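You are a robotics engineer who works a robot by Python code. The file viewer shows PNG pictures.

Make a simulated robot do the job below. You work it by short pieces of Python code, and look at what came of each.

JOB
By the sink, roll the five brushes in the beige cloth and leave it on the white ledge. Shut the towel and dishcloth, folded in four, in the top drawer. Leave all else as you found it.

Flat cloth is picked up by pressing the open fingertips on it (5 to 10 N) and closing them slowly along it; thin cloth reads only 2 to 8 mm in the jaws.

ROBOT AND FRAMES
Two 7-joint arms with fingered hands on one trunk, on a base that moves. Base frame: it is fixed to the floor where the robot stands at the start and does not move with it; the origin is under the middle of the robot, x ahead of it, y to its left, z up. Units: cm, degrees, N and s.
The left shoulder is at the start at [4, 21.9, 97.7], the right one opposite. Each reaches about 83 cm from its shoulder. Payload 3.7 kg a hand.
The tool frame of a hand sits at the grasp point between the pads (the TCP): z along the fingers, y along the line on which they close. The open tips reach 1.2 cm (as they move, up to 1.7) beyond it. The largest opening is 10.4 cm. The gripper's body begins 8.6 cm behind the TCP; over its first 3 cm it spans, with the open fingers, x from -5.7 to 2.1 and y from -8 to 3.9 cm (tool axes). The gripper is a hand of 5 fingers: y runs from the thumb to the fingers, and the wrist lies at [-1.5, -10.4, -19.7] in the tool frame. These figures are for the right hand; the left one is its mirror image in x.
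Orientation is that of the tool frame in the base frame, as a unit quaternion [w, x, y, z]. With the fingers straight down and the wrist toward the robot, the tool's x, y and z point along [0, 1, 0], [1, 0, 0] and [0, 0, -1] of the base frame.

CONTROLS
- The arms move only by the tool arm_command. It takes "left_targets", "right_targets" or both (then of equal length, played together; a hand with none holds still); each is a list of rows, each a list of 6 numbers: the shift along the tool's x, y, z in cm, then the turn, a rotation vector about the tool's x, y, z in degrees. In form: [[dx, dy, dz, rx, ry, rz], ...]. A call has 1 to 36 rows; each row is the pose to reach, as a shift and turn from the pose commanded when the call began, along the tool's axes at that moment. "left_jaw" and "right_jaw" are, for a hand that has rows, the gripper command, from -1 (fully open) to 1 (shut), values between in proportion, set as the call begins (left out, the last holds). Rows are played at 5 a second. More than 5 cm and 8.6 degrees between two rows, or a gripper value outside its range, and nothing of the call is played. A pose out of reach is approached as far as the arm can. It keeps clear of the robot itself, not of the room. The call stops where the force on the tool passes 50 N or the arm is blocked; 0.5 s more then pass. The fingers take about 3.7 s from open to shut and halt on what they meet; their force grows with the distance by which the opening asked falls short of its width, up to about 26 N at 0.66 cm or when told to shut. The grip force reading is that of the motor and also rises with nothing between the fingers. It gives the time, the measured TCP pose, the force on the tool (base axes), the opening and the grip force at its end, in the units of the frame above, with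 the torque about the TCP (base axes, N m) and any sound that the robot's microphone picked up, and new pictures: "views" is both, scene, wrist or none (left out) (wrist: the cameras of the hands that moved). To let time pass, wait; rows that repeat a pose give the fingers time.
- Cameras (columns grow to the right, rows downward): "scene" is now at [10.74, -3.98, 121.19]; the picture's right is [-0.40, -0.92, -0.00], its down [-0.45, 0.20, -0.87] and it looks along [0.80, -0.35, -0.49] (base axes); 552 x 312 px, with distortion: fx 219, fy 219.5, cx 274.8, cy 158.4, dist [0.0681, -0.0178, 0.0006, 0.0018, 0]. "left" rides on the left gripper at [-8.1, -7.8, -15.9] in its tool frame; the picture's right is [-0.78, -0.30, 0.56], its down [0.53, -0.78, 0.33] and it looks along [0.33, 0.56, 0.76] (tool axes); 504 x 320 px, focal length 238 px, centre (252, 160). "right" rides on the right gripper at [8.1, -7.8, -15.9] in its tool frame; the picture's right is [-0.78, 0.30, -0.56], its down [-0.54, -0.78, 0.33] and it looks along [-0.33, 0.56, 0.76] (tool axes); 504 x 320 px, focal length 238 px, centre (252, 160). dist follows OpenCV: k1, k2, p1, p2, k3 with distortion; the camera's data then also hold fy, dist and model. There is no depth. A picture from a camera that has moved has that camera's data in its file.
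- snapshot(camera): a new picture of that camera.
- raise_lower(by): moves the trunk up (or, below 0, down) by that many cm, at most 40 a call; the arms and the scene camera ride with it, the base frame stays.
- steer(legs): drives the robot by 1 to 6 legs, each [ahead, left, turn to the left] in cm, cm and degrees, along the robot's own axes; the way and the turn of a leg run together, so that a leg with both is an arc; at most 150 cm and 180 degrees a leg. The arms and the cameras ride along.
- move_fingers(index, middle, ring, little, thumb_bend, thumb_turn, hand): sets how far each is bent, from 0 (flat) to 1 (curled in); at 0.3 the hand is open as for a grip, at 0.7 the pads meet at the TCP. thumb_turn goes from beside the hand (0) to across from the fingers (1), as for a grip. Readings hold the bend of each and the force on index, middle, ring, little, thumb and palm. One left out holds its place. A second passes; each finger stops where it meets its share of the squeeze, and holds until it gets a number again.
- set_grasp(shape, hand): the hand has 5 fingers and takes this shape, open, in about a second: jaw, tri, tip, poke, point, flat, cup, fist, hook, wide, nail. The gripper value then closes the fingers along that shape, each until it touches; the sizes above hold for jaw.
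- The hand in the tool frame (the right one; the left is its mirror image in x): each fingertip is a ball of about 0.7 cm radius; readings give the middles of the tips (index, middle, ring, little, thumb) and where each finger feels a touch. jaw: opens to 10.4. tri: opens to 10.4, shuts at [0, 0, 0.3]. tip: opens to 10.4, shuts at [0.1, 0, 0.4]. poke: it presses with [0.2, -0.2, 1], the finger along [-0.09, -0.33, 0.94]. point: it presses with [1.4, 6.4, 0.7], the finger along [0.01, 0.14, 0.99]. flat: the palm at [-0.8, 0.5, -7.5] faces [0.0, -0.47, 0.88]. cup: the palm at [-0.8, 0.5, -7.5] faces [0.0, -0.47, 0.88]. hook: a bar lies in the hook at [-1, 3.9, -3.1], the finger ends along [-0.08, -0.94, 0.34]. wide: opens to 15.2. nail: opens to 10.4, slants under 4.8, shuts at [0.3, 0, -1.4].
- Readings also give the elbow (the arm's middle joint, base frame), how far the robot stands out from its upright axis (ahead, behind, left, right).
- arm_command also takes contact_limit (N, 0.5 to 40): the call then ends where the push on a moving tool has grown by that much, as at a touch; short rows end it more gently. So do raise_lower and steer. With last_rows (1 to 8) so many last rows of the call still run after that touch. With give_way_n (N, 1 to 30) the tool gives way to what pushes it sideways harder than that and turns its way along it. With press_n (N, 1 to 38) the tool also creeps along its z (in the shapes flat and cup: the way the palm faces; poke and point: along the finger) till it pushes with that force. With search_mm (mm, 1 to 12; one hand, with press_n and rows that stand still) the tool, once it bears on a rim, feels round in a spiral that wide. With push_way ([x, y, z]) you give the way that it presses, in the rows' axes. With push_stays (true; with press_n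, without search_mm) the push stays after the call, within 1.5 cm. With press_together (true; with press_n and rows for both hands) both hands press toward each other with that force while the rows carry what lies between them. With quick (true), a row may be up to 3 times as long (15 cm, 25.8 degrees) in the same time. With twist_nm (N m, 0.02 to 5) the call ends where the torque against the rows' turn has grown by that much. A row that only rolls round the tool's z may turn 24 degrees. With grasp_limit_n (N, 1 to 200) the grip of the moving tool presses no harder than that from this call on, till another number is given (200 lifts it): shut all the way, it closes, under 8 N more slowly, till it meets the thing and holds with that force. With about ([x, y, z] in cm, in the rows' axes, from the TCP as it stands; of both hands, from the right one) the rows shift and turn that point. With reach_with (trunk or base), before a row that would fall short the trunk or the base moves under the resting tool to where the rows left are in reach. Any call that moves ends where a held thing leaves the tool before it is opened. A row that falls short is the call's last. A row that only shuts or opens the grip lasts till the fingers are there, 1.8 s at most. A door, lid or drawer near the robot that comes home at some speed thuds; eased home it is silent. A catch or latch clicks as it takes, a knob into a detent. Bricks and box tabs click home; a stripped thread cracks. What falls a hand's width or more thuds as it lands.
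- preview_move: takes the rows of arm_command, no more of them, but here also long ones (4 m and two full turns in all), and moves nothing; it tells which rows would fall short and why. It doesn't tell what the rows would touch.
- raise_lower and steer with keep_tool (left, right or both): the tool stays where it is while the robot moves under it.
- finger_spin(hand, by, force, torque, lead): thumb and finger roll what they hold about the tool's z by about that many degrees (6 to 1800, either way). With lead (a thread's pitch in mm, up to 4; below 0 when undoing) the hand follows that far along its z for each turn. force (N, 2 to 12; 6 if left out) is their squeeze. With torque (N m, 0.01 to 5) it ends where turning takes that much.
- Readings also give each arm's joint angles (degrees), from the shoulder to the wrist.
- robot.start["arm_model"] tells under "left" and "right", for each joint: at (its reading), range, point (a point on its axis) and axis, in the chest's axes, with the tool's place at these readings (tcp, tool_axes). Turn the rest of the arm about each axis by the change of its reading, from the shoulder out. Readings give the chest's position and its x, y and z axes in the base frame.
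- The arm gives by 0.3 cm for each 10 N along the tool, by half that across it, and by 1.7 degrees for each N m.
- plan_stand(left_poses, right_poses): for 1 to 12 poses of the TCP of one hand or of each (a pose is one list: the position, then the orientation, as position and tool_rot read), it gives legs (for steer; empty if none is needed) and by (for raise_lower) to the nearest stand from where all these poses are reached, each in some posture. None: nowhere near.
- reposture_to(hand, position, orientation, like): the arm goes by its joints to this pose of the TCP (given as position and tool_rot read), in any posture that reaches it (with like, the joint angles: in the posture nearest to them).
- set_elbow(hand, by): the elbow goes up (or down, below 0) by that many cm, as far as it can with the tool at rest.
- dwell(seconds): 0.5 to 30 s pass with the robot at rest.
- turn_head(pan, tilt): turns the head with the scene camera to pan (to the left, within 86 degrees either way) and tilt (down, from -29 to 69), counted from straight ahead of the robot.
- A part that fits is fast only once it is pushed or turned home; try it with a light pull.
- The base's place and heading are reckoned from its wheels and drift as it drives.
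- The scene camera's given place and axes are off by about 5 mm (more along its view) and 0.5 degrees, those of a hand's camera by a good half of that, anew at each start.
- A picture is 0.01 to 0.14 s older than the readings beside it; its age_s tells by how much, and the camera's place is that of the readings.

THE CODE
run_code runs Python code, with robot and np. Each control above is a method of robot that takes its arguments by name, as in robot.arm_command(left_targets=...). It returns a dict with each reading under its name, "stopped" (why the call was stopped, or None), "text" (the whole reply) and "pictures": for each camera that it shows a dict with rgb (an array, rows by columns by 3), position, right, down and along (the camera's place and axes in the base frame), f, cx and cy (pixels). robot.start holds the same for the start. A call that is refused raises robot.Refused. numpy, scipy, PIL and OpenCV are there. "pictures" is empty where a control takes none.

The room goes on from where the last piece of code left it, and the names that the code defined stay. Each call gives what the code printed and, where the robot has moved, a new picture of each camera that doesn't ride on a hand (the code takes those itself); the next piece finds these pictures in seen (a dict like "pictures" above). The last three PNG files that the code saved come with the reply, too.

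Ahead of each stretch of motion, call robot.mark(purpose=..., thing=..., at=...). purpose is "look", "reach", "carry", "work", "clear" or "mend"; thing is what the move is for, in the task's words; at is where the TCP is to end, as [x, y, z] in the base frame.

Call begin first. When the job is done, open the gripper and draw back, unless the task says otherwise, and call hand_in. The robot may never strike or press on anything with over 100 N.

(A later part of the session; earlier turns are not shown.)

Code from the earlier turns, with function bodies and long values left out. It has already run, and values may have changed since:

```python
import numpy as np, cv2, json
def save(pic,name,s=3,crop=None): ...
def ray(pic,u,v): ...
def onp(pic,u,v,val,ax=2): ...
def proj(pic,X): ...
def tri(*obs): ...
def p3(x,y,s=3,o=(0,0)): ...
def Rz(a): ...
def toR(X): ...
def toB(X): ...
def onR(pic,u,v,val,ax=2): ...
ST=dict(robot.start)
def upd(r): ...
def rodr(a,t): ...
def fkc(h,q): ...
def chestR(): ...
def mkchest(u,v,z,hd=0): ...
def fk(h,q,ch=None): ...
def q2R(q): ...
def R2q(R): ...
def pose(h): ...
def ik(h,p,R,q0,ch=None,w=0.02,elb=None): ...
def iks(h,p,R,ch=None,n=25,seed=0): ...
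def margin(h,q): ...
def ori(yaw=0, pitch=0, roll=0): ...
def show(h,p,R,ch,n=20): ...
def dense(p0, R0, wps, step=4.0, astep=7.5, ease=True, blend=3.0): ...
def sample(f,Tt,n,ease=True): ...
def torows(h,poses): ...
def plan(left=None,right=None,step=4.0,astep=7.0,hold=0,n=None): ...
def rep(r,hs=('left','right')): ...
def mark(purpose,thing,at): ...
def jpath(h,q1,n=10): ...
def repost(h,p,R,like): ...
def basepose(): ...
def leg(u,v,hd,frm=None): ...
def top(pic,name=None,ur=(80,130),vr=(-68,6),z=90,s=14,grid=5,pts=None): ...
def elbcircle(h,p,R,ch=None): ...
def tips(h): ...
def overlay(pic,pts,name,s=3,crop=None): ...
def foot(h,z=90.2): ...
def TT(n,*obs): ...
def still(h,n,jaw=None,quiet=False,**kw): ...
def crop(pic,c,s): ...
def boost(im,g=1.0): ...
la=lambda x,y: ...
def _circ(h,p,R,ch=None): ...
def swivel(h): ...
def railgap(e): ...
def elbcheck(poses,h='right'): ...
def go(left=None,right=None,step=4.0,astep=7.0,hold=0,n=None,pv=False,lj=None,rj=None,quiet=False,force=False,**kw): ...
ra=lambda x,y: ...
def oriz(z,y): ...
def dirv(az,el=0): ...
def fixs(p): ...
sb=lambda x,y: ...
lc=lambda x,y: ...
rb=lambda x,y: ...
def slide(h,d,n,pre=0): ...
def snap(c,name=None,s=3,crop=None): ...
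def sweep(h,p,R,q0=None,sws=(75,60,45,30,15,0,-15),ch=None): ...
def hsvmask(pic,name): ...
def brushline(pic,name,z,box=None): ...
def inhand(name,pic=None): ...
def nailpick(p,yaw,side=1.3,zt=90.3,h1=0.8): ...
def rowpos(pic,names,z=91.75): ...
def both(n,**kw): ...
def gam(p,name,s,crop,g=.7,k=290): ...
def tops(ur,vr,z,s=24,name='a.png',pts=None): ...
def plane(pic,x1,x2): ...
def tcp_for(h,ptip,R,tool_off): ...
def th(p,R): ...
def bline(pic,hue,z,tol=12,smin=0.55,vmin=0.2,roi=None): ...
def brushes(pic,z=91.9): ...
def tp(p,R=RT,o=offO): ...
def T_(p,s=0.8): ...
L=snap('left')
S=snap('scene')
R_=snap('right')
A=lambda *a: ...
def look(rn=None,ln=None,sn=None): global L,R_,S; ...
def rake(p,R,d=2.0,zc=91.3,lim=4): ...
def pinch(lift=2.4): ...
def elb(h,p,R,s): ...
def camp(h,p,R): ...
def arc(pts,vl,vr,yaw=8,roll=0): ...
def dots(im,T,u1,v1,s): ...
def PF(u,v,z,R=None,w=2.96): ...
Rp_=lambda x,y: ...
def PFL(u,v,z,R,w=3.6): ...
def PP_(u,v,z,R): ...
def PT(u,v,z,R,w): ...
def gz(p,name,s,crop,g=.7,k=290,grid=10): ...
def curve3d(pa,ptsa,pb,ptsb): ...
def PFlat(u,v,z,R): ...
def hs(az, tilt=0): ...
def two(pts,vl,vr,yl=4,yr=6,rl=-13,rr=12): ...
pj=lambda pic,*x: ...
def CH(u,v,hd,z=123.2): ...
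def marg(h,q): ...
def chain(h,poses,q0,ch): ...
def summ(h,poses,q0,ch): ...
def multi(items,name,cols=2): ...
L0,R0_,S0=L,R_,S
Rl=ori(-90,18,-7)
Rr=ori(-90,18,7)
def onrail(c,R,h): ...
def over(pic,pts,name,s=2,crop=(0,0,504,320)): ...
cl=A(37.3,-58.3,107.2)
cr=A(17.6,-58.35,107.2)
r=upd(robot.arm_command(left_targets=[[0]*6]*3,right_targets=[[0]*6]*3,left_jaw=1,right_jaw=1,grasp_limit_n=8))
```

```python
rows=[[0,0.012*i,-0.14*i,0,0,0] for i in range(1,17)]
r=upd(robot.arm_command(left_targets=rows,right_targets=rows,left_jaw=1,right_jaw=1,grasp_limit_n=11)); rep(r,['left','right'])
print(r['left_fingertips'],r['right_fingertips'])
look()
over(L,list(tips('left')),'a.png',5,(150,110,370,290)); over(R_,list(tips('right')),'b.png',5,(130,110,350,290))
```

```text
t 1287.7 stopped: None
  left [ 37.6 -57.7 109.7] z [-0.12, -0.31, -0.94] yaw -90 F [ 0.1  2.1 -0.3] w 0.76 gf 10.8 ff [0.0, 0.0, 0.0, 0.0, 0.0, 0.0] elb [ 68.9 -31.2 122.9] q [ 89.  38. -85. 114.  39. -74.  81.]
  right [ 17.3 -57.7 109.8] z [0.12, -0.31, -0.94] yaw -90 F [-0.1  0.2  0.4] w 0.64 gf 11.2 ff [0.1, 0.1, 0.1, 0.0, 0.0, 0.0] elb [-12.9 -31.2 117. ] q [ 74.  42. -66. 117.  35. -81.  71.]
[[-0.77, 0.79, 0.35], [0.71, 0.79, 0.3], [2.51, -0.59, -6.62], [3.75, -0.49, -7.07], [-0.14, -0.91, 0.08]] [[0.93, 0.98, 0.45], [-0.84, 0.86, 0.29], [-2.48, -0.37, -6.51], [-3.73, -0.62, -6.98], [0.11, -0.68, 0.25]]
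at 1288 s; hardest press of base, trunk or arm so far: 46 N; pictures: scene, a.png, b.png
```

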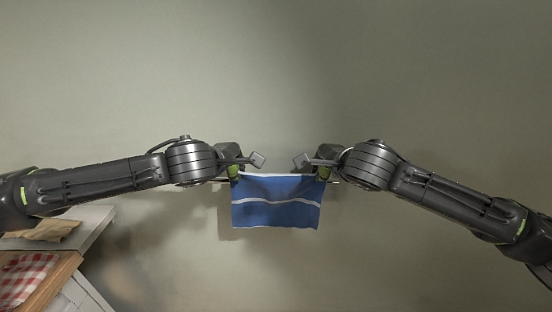

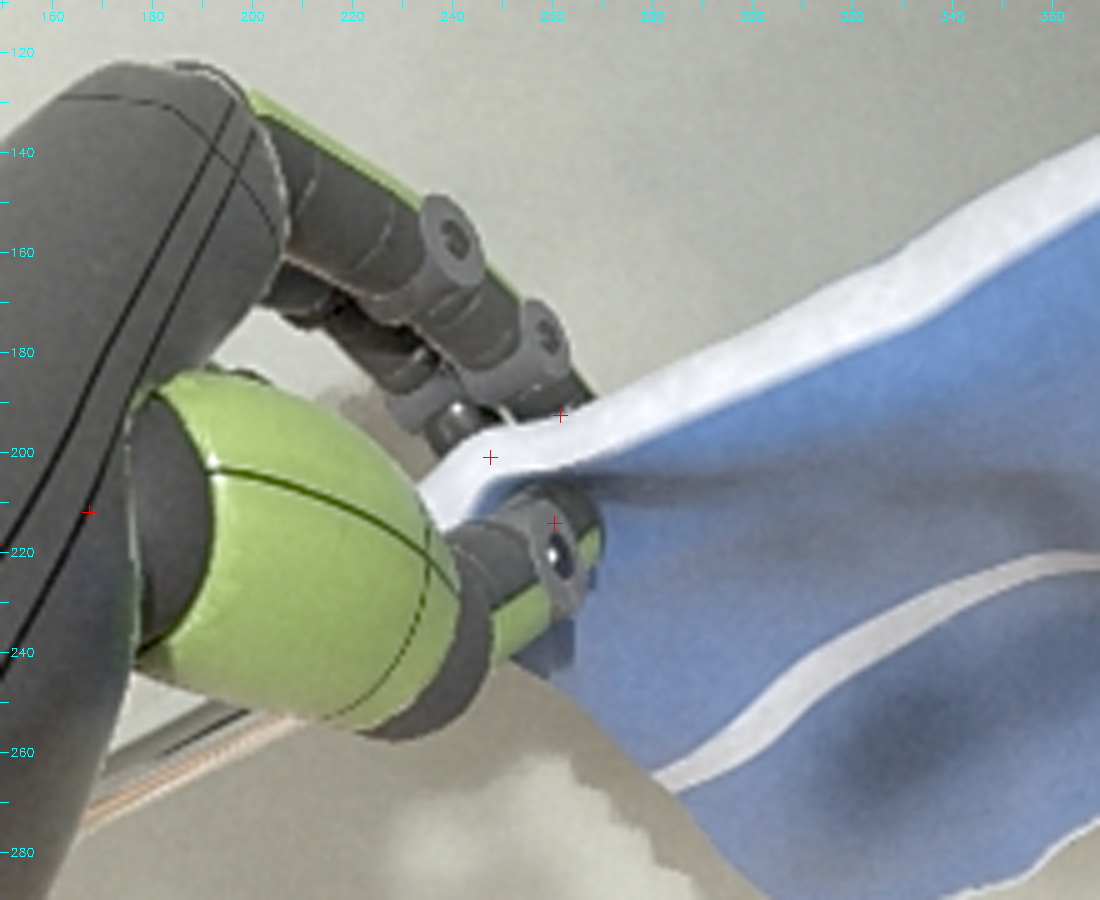

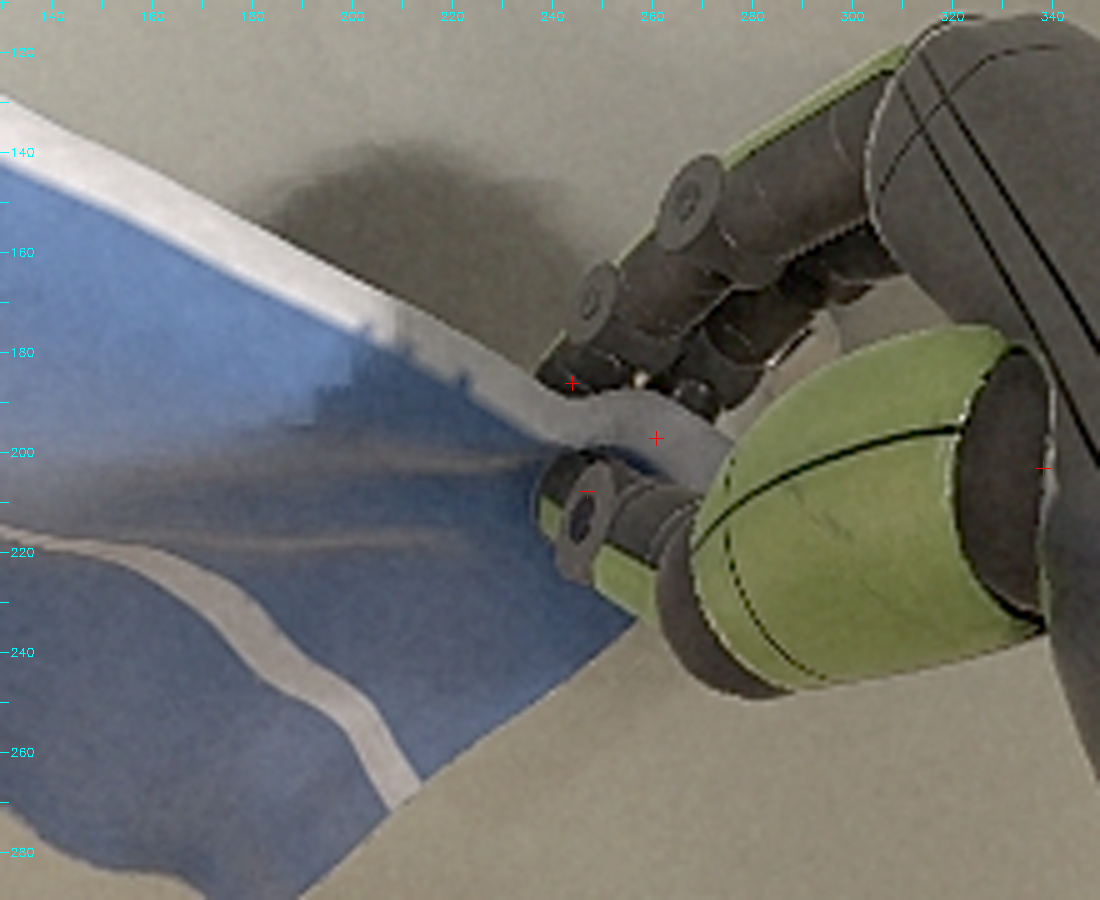

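```python
def rail2(pts):
    Lw=[];Rw=[]
    for v,z,pt,st in pts:
        a=ori(-90,pt,-7); b=ori(-90,pt,7)
        Lw.append((A(37.55,v,z),a,st)); Rw.append((A(17.35,v,z),b,st))
    return Lw,Rw
mark('carry','towel',A(17.4,-50,131))
Lw,Rw=rail2([(-57.3,113,20,1.2),(-55.5,122,28,2.2),(-52,131.5,38,2.2)])
go(left=Lw,right=Rw,pv=True)
go(left=Lw,right=Rw)
look(); gz(S,'a.png',2.5,(0,0,552,312),grid=50); gz(L,'b.png',2,(0,0,504,320),grid=50); gz(R_,'c.png',2,(0,0,504,320),grid=50)
```

```text
swivel, rail gap now, with drift: (73, np.float64(22.9), np.float64(22.9))
13 rows: every row is in reach
t 1291.2 stopped: None
  left [ 37.5 -51.9 131.5] z [-0.12, -0.61, -0.78] yaw -90 F [ 0.2  2.2 -0.4] w 0.54 gf 10.7 ff [0.1, 0.0, 0.1, 0.0, 0.0, 0.0] elb [ 69.4 -29.1 132.3] q [110.  40. -73. 124.  46. -88.  80.]
  right [ 17.4 -51.9 131.4] z [0.12, -0.61, -0.78] yaw -90 F [-0.2  0.2  1.3] w 0.5 gf 10.7 ff [0.0, 0.1, 0.0, 0.1, 0.1, 0.1] elb [-12.2 -32.3 126.3] q [ 95.  40. -55. 127.  41. -97.  69.]
at 1292 s; hardest press of base, trunk or arm so far: 46 N; pictures: scene, a.png, b.png, c.png
```

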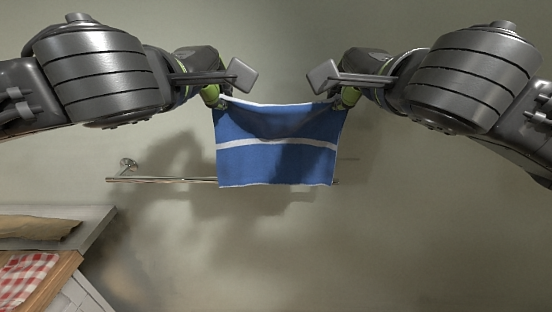

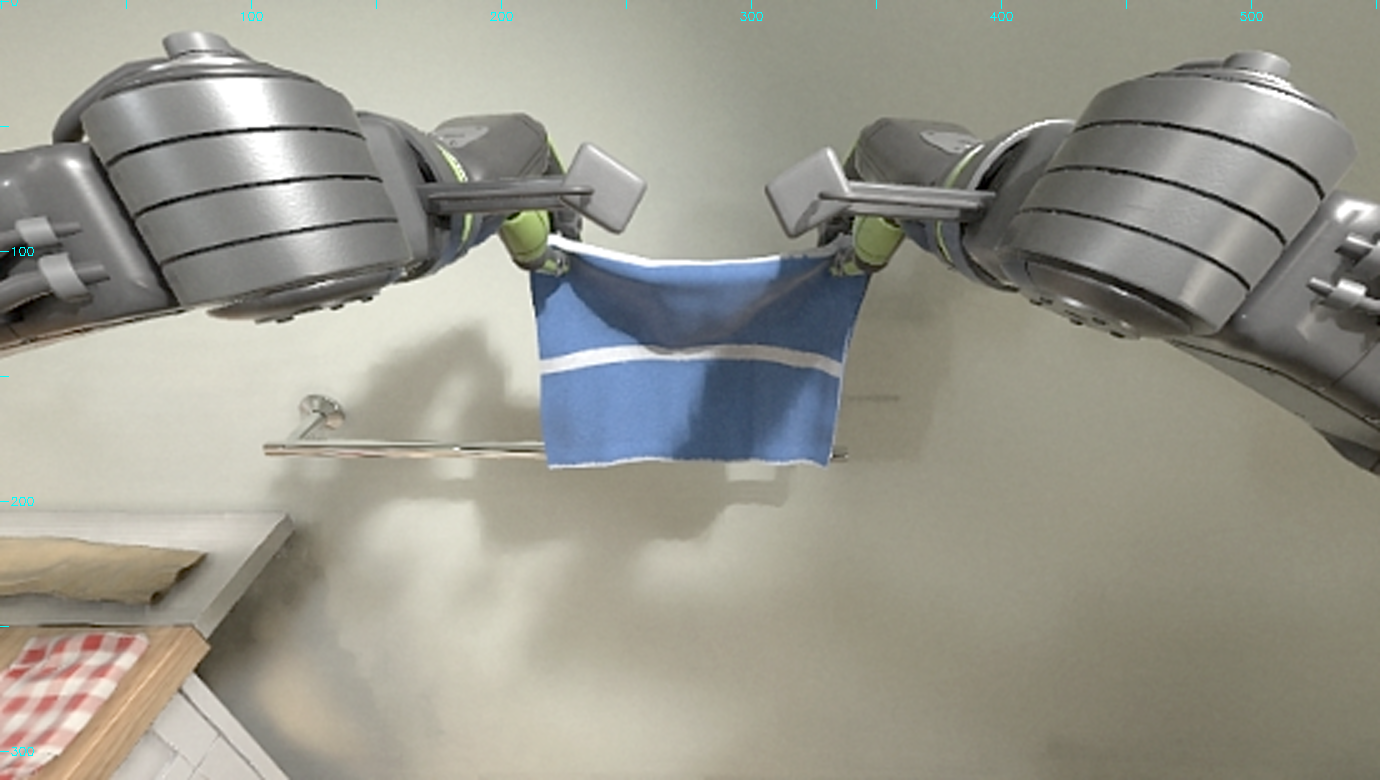

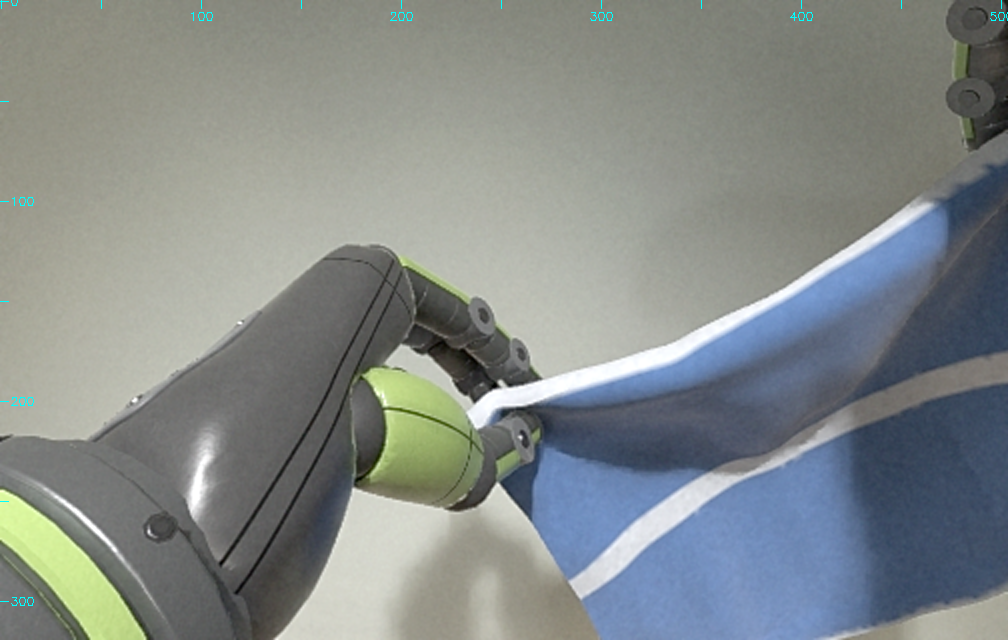

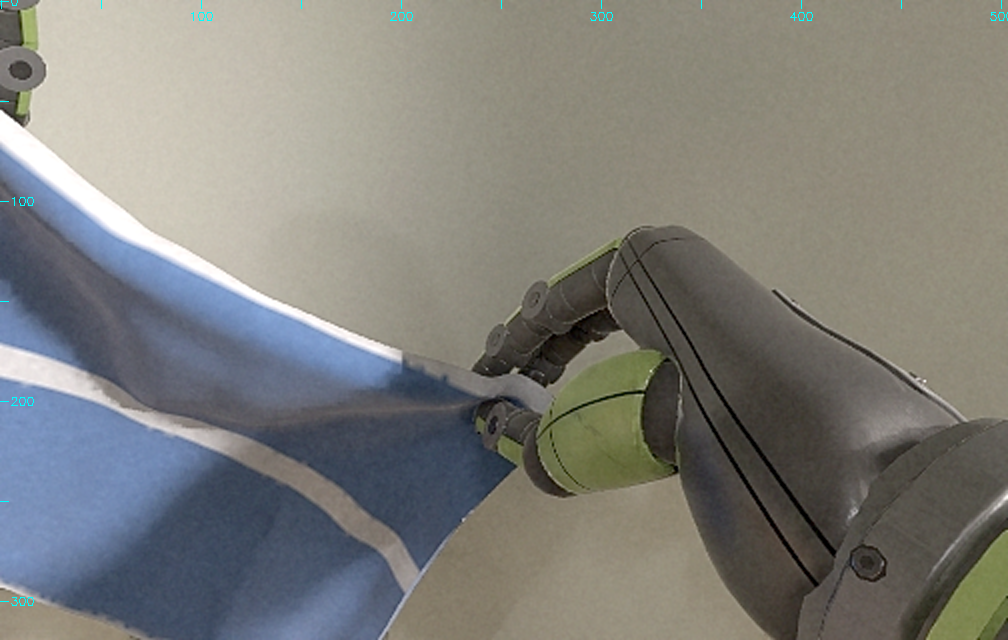

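```python
mark('carry','towel',A(81,-30,114))
l1=leg(38,21,-48); print(l1)
r=upd(robot.steer(legs=[l1])); print(r['stopped'],basepose(),ST['stands out'])
r=upd(robot.turn_head(pan=14,tilt=40)); look()
print(pose('left')[0],pose('right')[0])
gz(S,'a.png',2.5,(0,0,552,312),grid=50); top(S,'b.png',(70,125),(-68,15),91,12,5)
```

```text
[-17.61, 17.72, 40.6]
None (np.float64(37.92120667021014), np.float64(20.329911083799907), np.float64(-48.099999999999994)) [52.0, 29.0, 48.0, 49.0]
[ 77.7 -11.4 131.5] [ 62.3 -24.5 131.4]
at 1296 s; hardest press of base, trunk or arm so far: 46 N; pictures: scene, a.png, b.png
```

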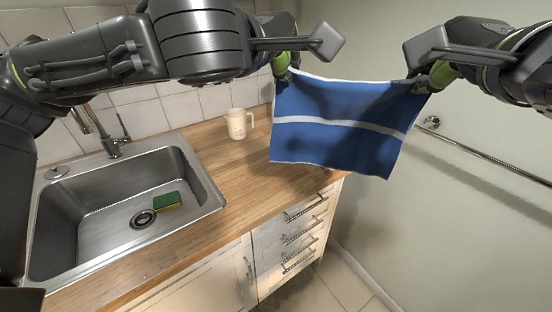

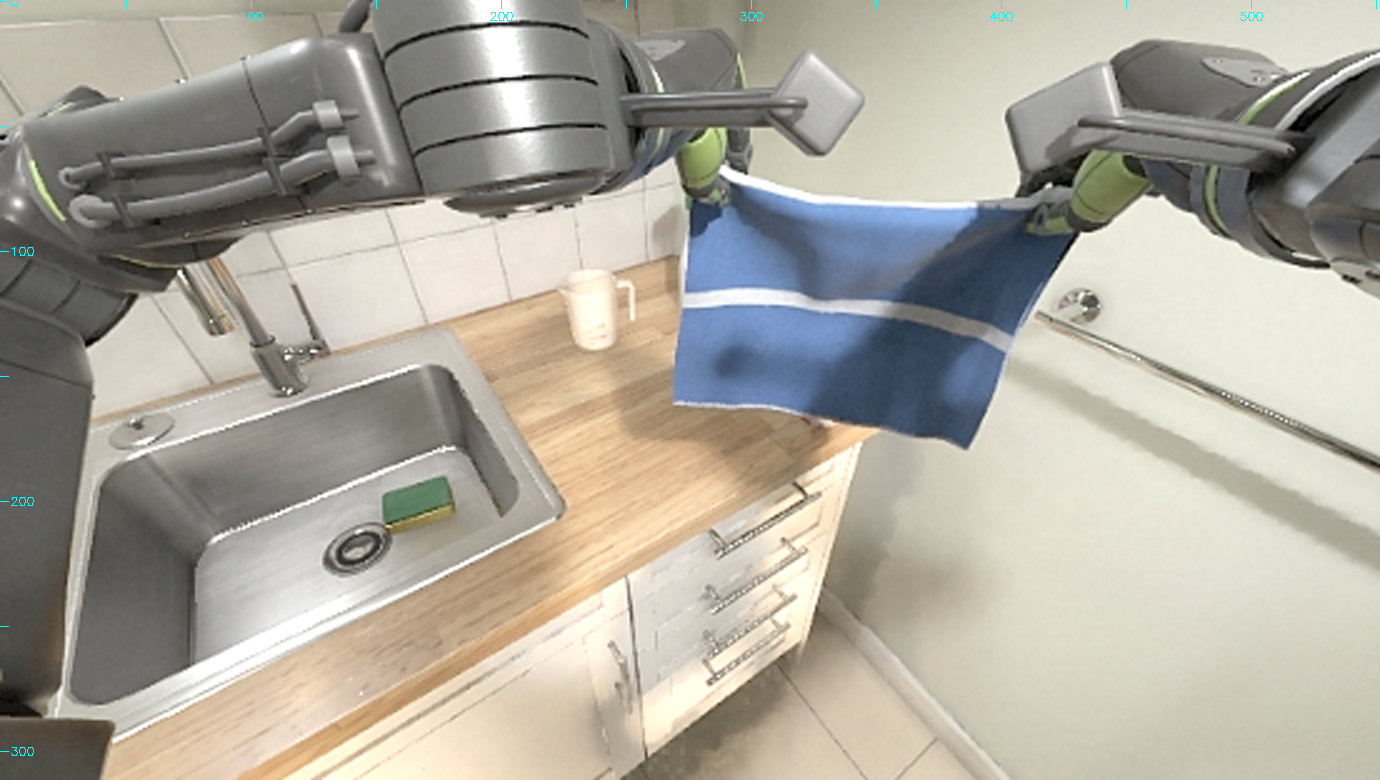

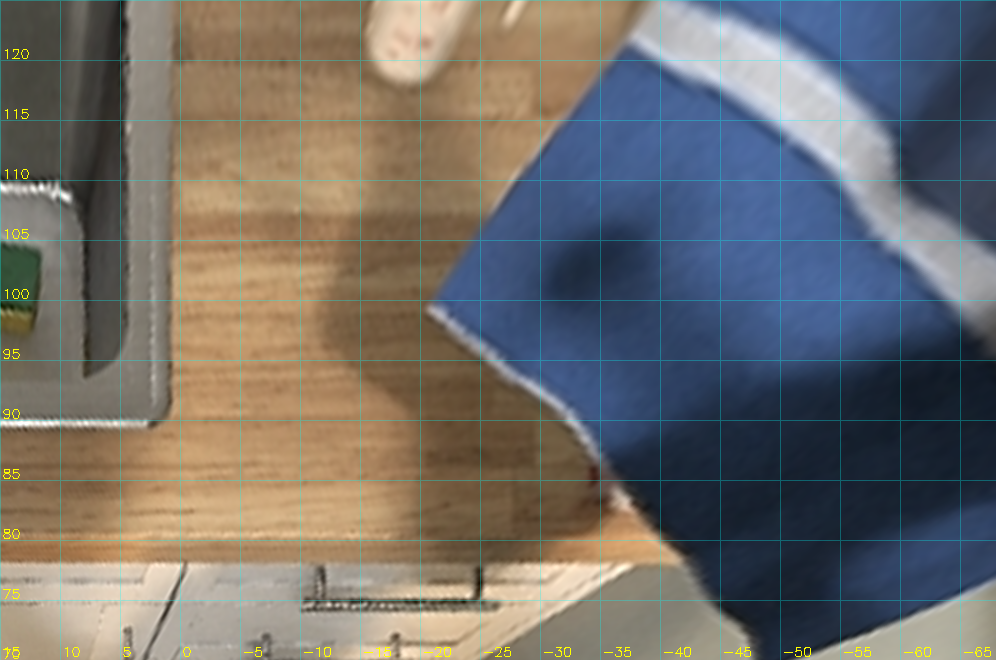

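```python
UL,UR=101.7,81.0
def side(pts,yl=-84,rl=4,yr=-77,rr=22,ul=None,ur=None):
    Lw=[];Rw=[]
    for v,z,pt,st in pts:
        a=ori(yl,pt,rl); b=ori(yr,pt,rr)
        Lw.append((PP_(ul or UL,v,z,a),a,st)); Rw.append((PP_(ur or UR,v,z,b),b,st))
    return Lw,Rw
# mid waypoint keeps the spacing while the pair turns
def midpair(c,az,z,pt,rl,rr,dy=0):
    d=10.3*A(np.cos(np.radians(az+90)),np.sin(np.radians(az+90)),0)
    a=ori(az+dy/2,pt,rl); b=ori(az+dy,pt,rr)
    return (PP_(*(A(*c,z)+d),a),a,4),(PP_(*(A(*c,z)-d),b),b,4)
m1=midpair((77,-22),-62,125,34,-3,12,4); m2=midpair((85,-26),-77,119,30,1,18,9)
Ls,Rs=side([(-29,114.5,26,3)])
Ld,Rd=side([(-27,111,26,2),(-20,103,28,2),(-12,96,34,2),(-6.5,93,40,2),(-3,92.5,40,2)])
for a,b in zip([m1[0],m2[0]]+Ls+Ld,[m1[1],m2[1]]+Rs+Rd): print(np.round(np.linalg.norm(camp('left',*a[:2])-camp('right',*b[:2])),1),end=' ')
print()
go(left=[m1[0],m2[0]]+Ls+Ld,right=[m1[1],m2[1]]+Rs+Rd,pv=True)
```

```text
9.5 11.2 12.4 12.4 12.5 12.7 12.8 12.8 
swivel, rail gap now, with drift: (72, np.float64(26.7), np.float64(26.7))
28 rows: every row is in reach
at 1296 s; hardest press of base, trunk or arm so far: 46 N; pictures: scene
```

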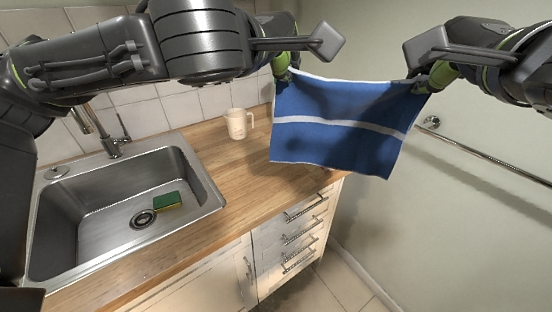

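```python
go(left=[m1[0],m2[0]]+Ls,right=[m1[1],m2[1]]+Rs,hold=2)
look(); gz(S,'a.png',5,(180,60,430,250),grid=20); gz(L,'b.png',2,(0,0,504,320),grid=50); gz(R_,'c.png',2,(0,0,504,320),grid=50)
```

```text
t 1299.6 stopped: None
  left [101.9 -29.  114.8] z [0.12, -0.43, -0.9] yaw -84 F [-1.2  1.9 -0.5] w 0.52 gf 10.7 ff [0.1, 0.0, 0.0, 0.0, 0.0, 0.0] elb [ 82.6  12.9 124.2] q [ 90.  14. -68.  26. 101. -42. -39.]
  right [ 80.9 -28.8 114.8] z [0.46, -0.31, -0.83] yaw -77 F [-0.1  0.5  1. ] w 0.48 gf 10.9 ff [0.0, 0.1, 0.1, 0.0, 0.0, 0.1] elb [ 41.7 -23.5 118.1] q [ 79.  12. -70.  88.  13. -90.  93.]
at 1300 s; hardest press of base, trunk or arm so far: 46 N; pictures: scene, a.png, b.png, c.png
```

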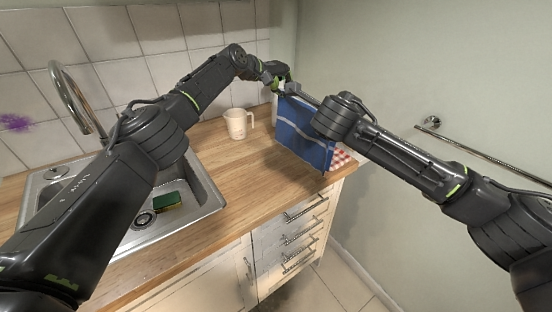

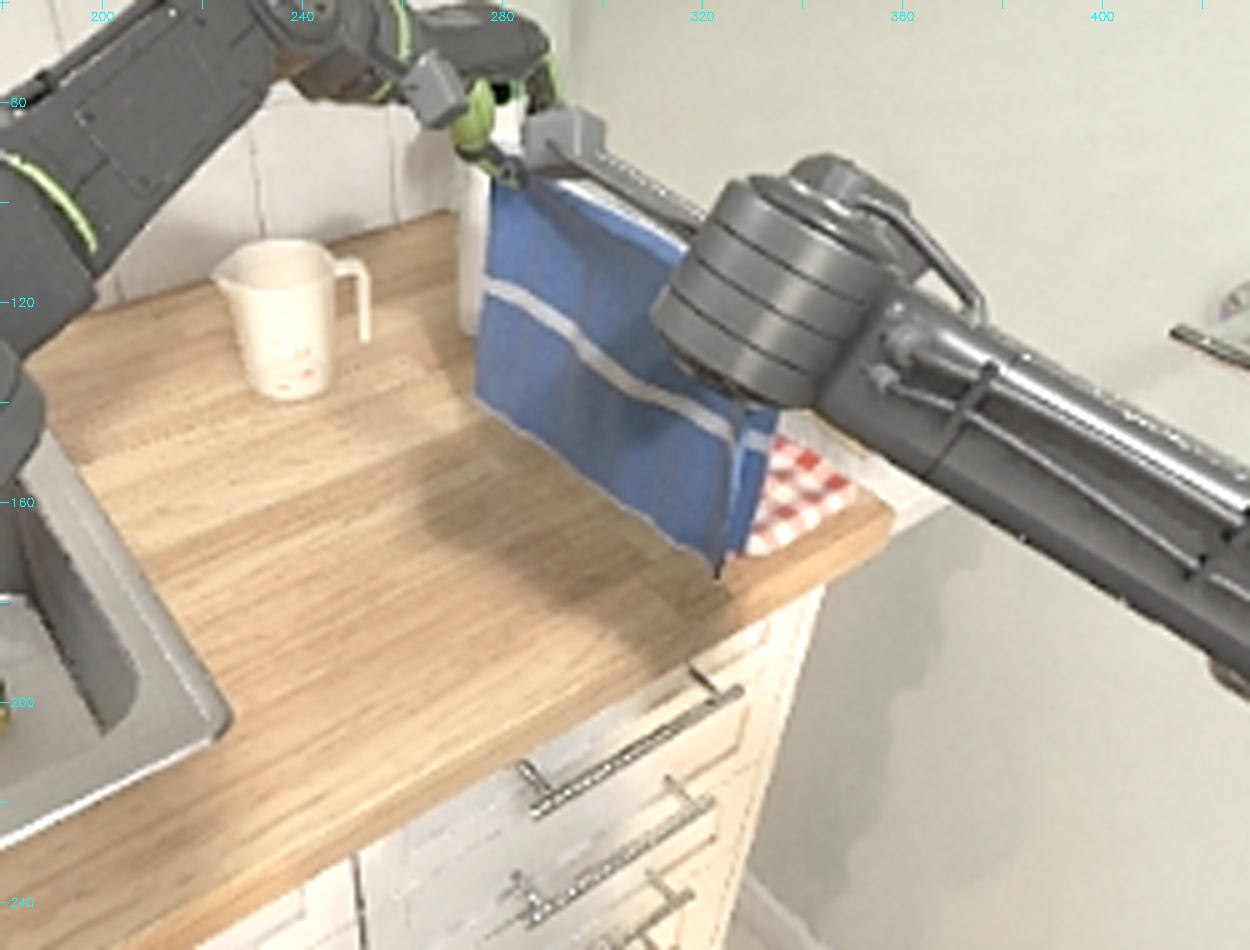

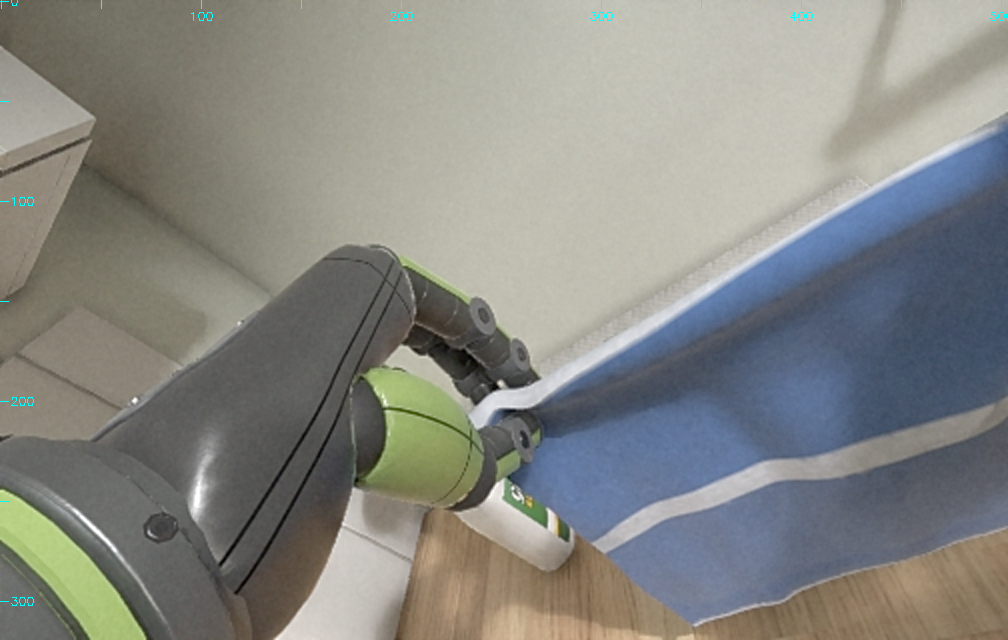

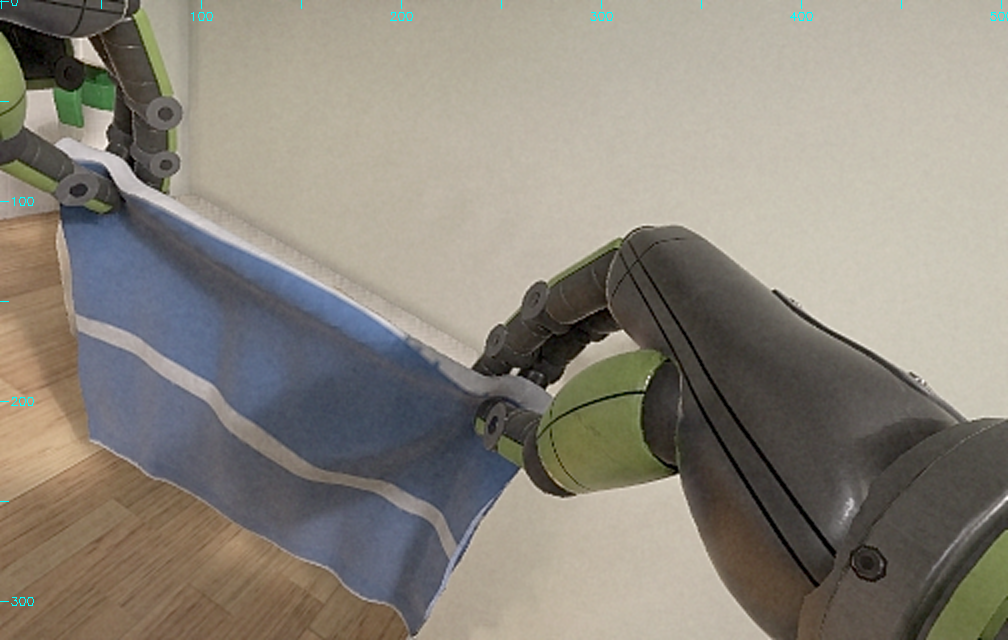

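```python
TT('far hem',(S,274.7,140.3),(L,347,312.5),(R_,45,220))
TT('near hem front',(S,323,175),(R_,206,318.5))
TT('near stripe front',(S,327,149),(R_,226,278))
print('back near corner',[np.round(onR(S,329,170.5,z),1) for z in (93.5,94.5,95.5)])
print('counter edge',onR(S,300,193,91),onR(S,250,219,91),onR(S,355,162.5,91))
```

```text
far hem [105.8 -27.9  94.1] [0.3, 0.34, 0.22]
near hem front [ 80.  -28.9  95. ] [0.07, 0.07]
near stripe front [ 79.8 -27.9 106. ] [0.18, 0.18]
back near corner [array([ 81.4, -33.4,  93.5]), array([ 80.8, -32.5,  94.5]), array([ 80.1, -31.6,  95.5])]
counter edge [ 80.8 -20.4  91. ] [81.3 -2.3 91. ] [ 80.9 -46.6  91. ]
at 1300 s; hardest press of base, trunk or arm so far: 46 N; pictures: none, as the robot has not moved
```

```python
UL,UR=100.8,80.2
mark('carry','towel',A(80.2,-6.5,93.2))
Ld,Rd=side([(-27.3,111.3,26,1.3),(-24,108,27,1.6),(-18,102.2,30,1.8),(-11.8,96.5,35,1.8)])
go(left=Ld,right=Rd)
look(); gz(S,'a.png',5,(150,90,400,260),grid=20); gz(L,'b.png',2,(0,0,504,320),grid=50); gz(R_,'c.png',2,(0,0,504,320),grid=50)
```

```text
t 1304.2 stopped: None
  left [100.6 -11.3  96.8] z [0.13, -0.56, -0.82] yaw -84 F [-0.9  2.3 -0.1] w 0.52 gf 11.0 ff [0.0, 0.0, 0.1, 0.0, 0.1, 0.1] elb [ 86.4  35.2 111. ] q [ 52.  52. -60.  78. 109. -16. -47.]
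  right [ 80.  -11.7  96.7] z [0.48, -0.43, -0.76] yaw -77 F [-0.2  0.3  1.8] w 0.48 gf 10.7 ff [0.0, 0.0, 0.1, 0.0, 0.0, 0.1] elb [ 44.9 -14.9 106.3] q [  58.   -2.  -91.   90.  -17. -103.  112.]
at 1304 s; hardest press of base, trunk or arm so far: 46 N; pictures: scene, a.png, b.png, c.png
```

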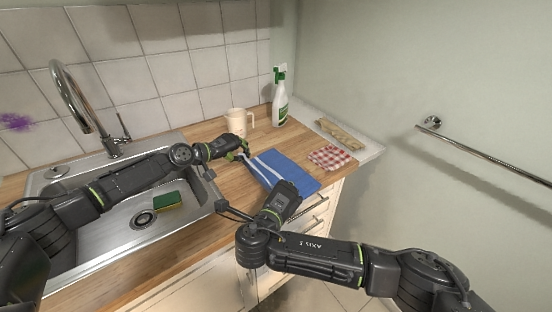

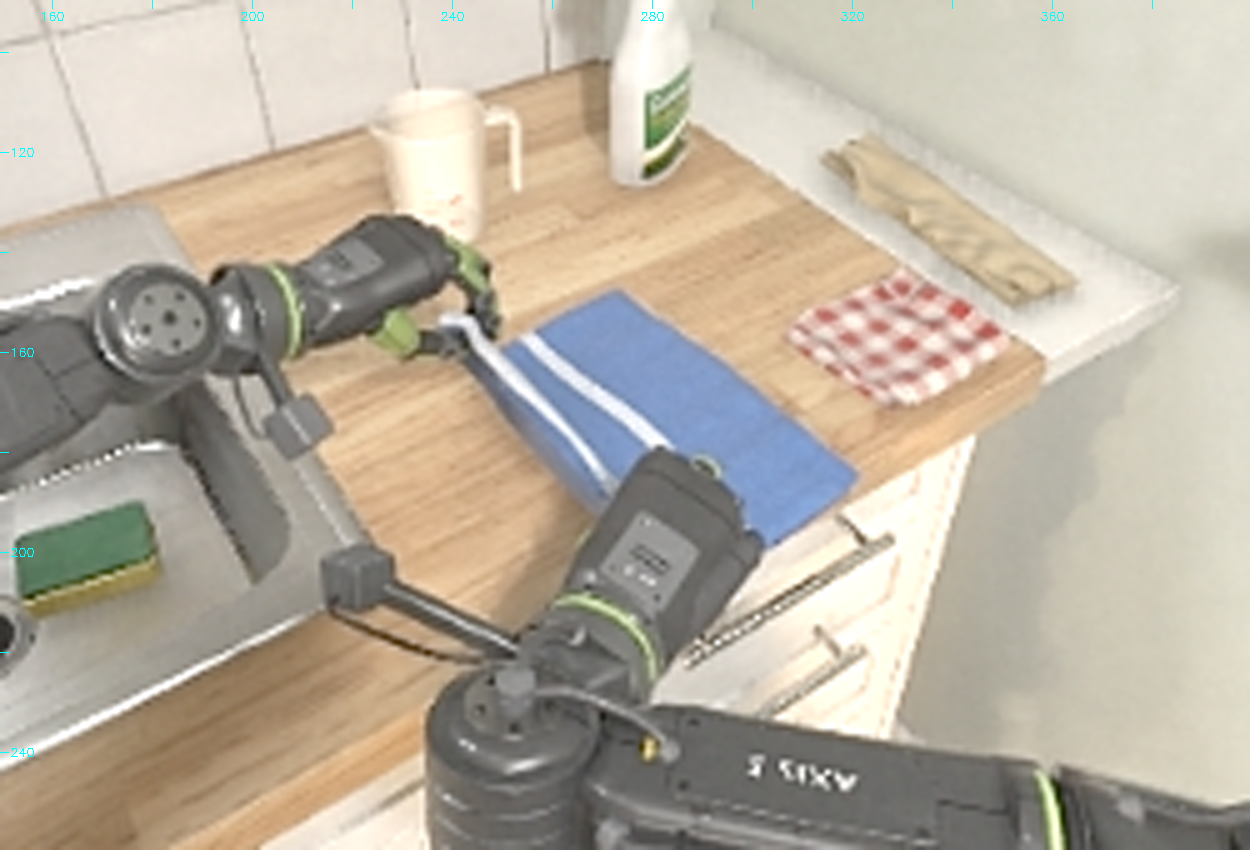

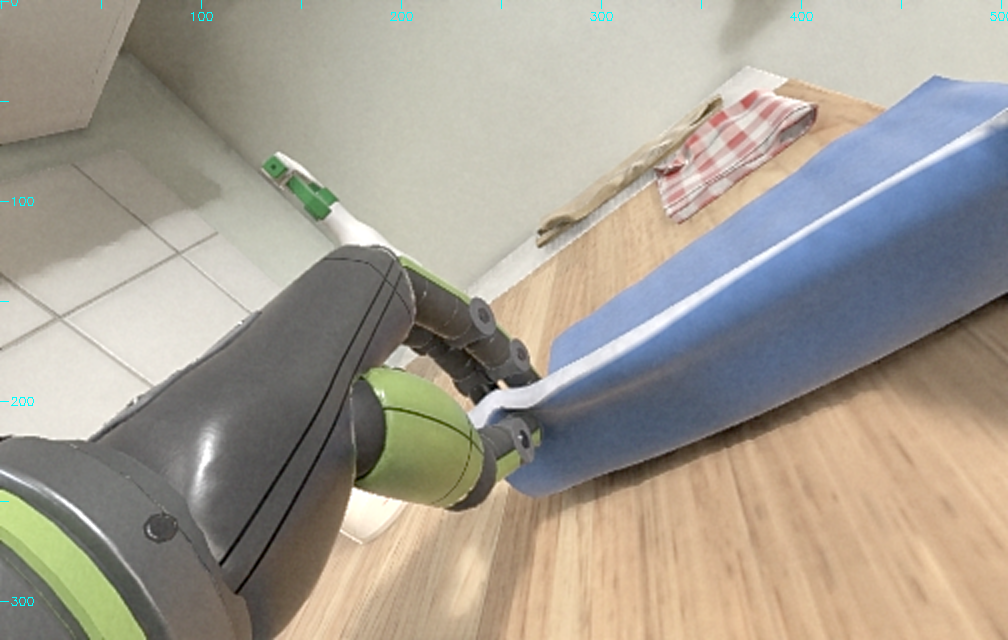

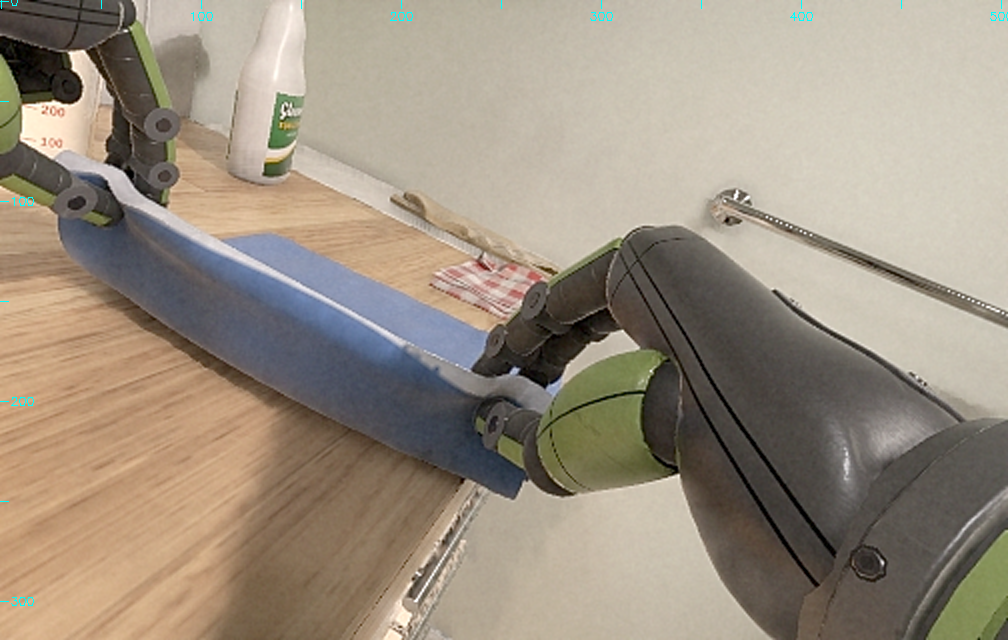

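```python
top(S,'a.png',(72,112),(-50,2),91.4,22,5)
Ld,Rd=side([(-8.5,94.2,38,1.2),(-6.0,93.0,40,1.0)])
Lx,Rx=side([(-2.5,92.8,40,1.0),(-1.0,97,35,2)])
go(left=Ld+Lx,right=Rd+Rx,pv=True)
```

```text
swivel, rail gap now, with drift: (66, np.float64(37.2), np.float64(37.2))
13 rows: every row is in reach
at 1304 s; hardest press of base, trunk or arm so far: 46 N; pictures: scene, a.png
```

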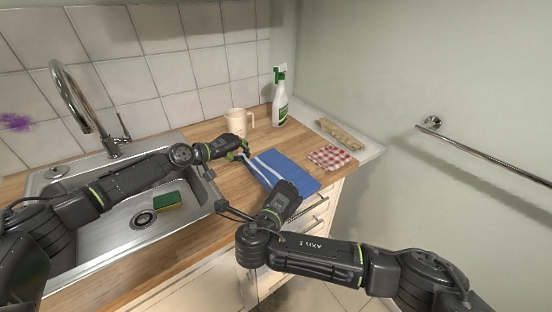

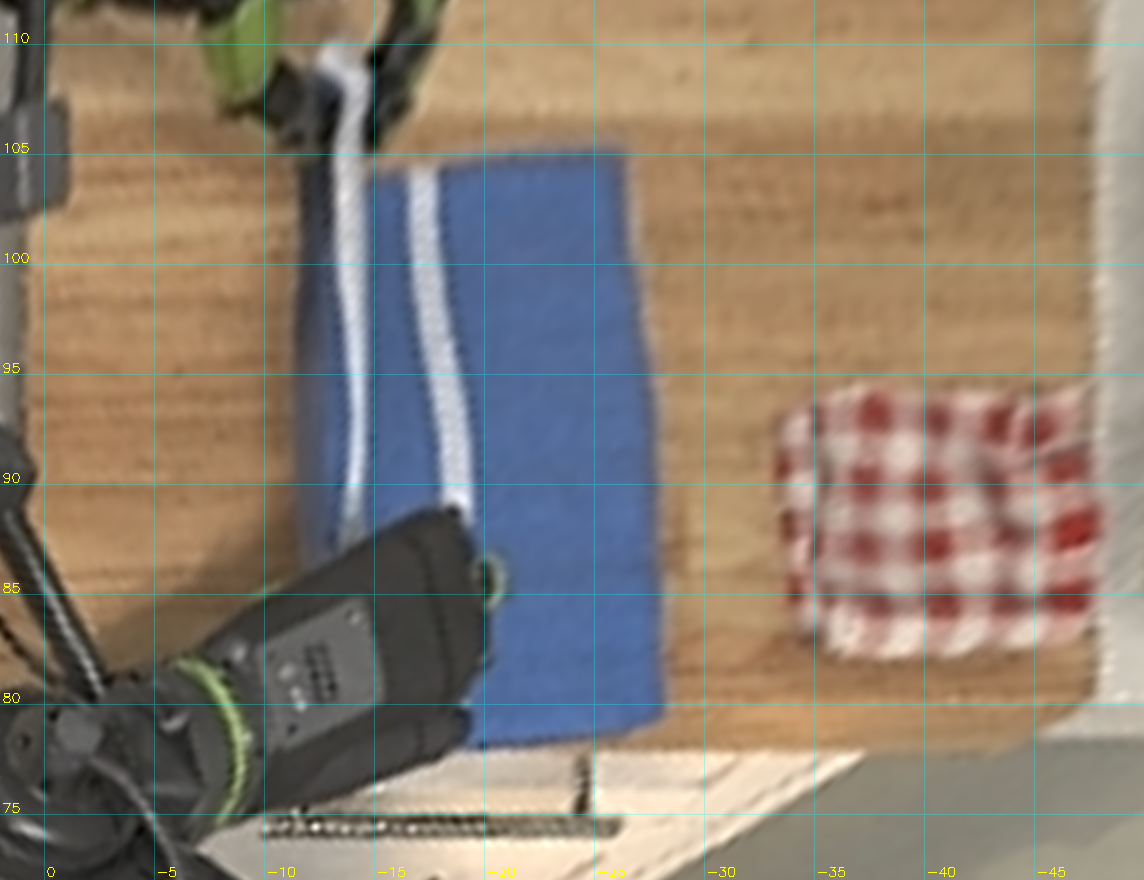

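```python
Ld,Rd=side([(-8.6,94.2,38,1.0),(-6.3,92.9,40,0.8)])
go(left=Ld,right=Rd,contact_limit=5)
print(np.round(tips('left'),1)[[0,1,4]],np.round(tips('right'),1)[[0,1,4]])
look(); top(S,'a.png',(72,112),(-50,2),91.4,22,5); gz(L,'b.png',2,(0,0,504,320),grid=50); gz(R_,'c.png',2,(0,0,504,320),grid=50)
```

```text
t 1308.0 stopped: None
  left [100.8  -6.1  93.2] z [0.14, -0.63, -0.76] yaw -84 F [-1.2  2.3 -0.5] w 0.52 gf 11.1 ff [0.0, 0.1, 0.0, 0.0, 0.1, 0.0] elb [ 82.8  39.1 105.7] q [ 30.  51. -36.  79. 124. -21. -74.]
  right [80.  -6.2 93.1] z [0.49, -0.5, -0.71] yaw -77 F [0.1 0.4 1.8] w 0.48 gf 11.4 ff [0.0, 0.1, 0.0, 0.1, 0.1, 0.0] elb [ 44.7  -8.5 101.4] q [  45.  -10.  -91.   82.  -34. -103.  109.]
[[ 99.9  -7.1  93.3]
 [101.7  -6.7  93.4]
 [100.6  -5.7  92.5]] [[81.1 -6.7 93.7]
 [79.6 -7.4 93.2]
 [80.1 -5.8 92.7]]
at 1308 s; hardest press of base, trunk or arm so far: 46 N; pictures: scene, a.png, b.png, c.png
```

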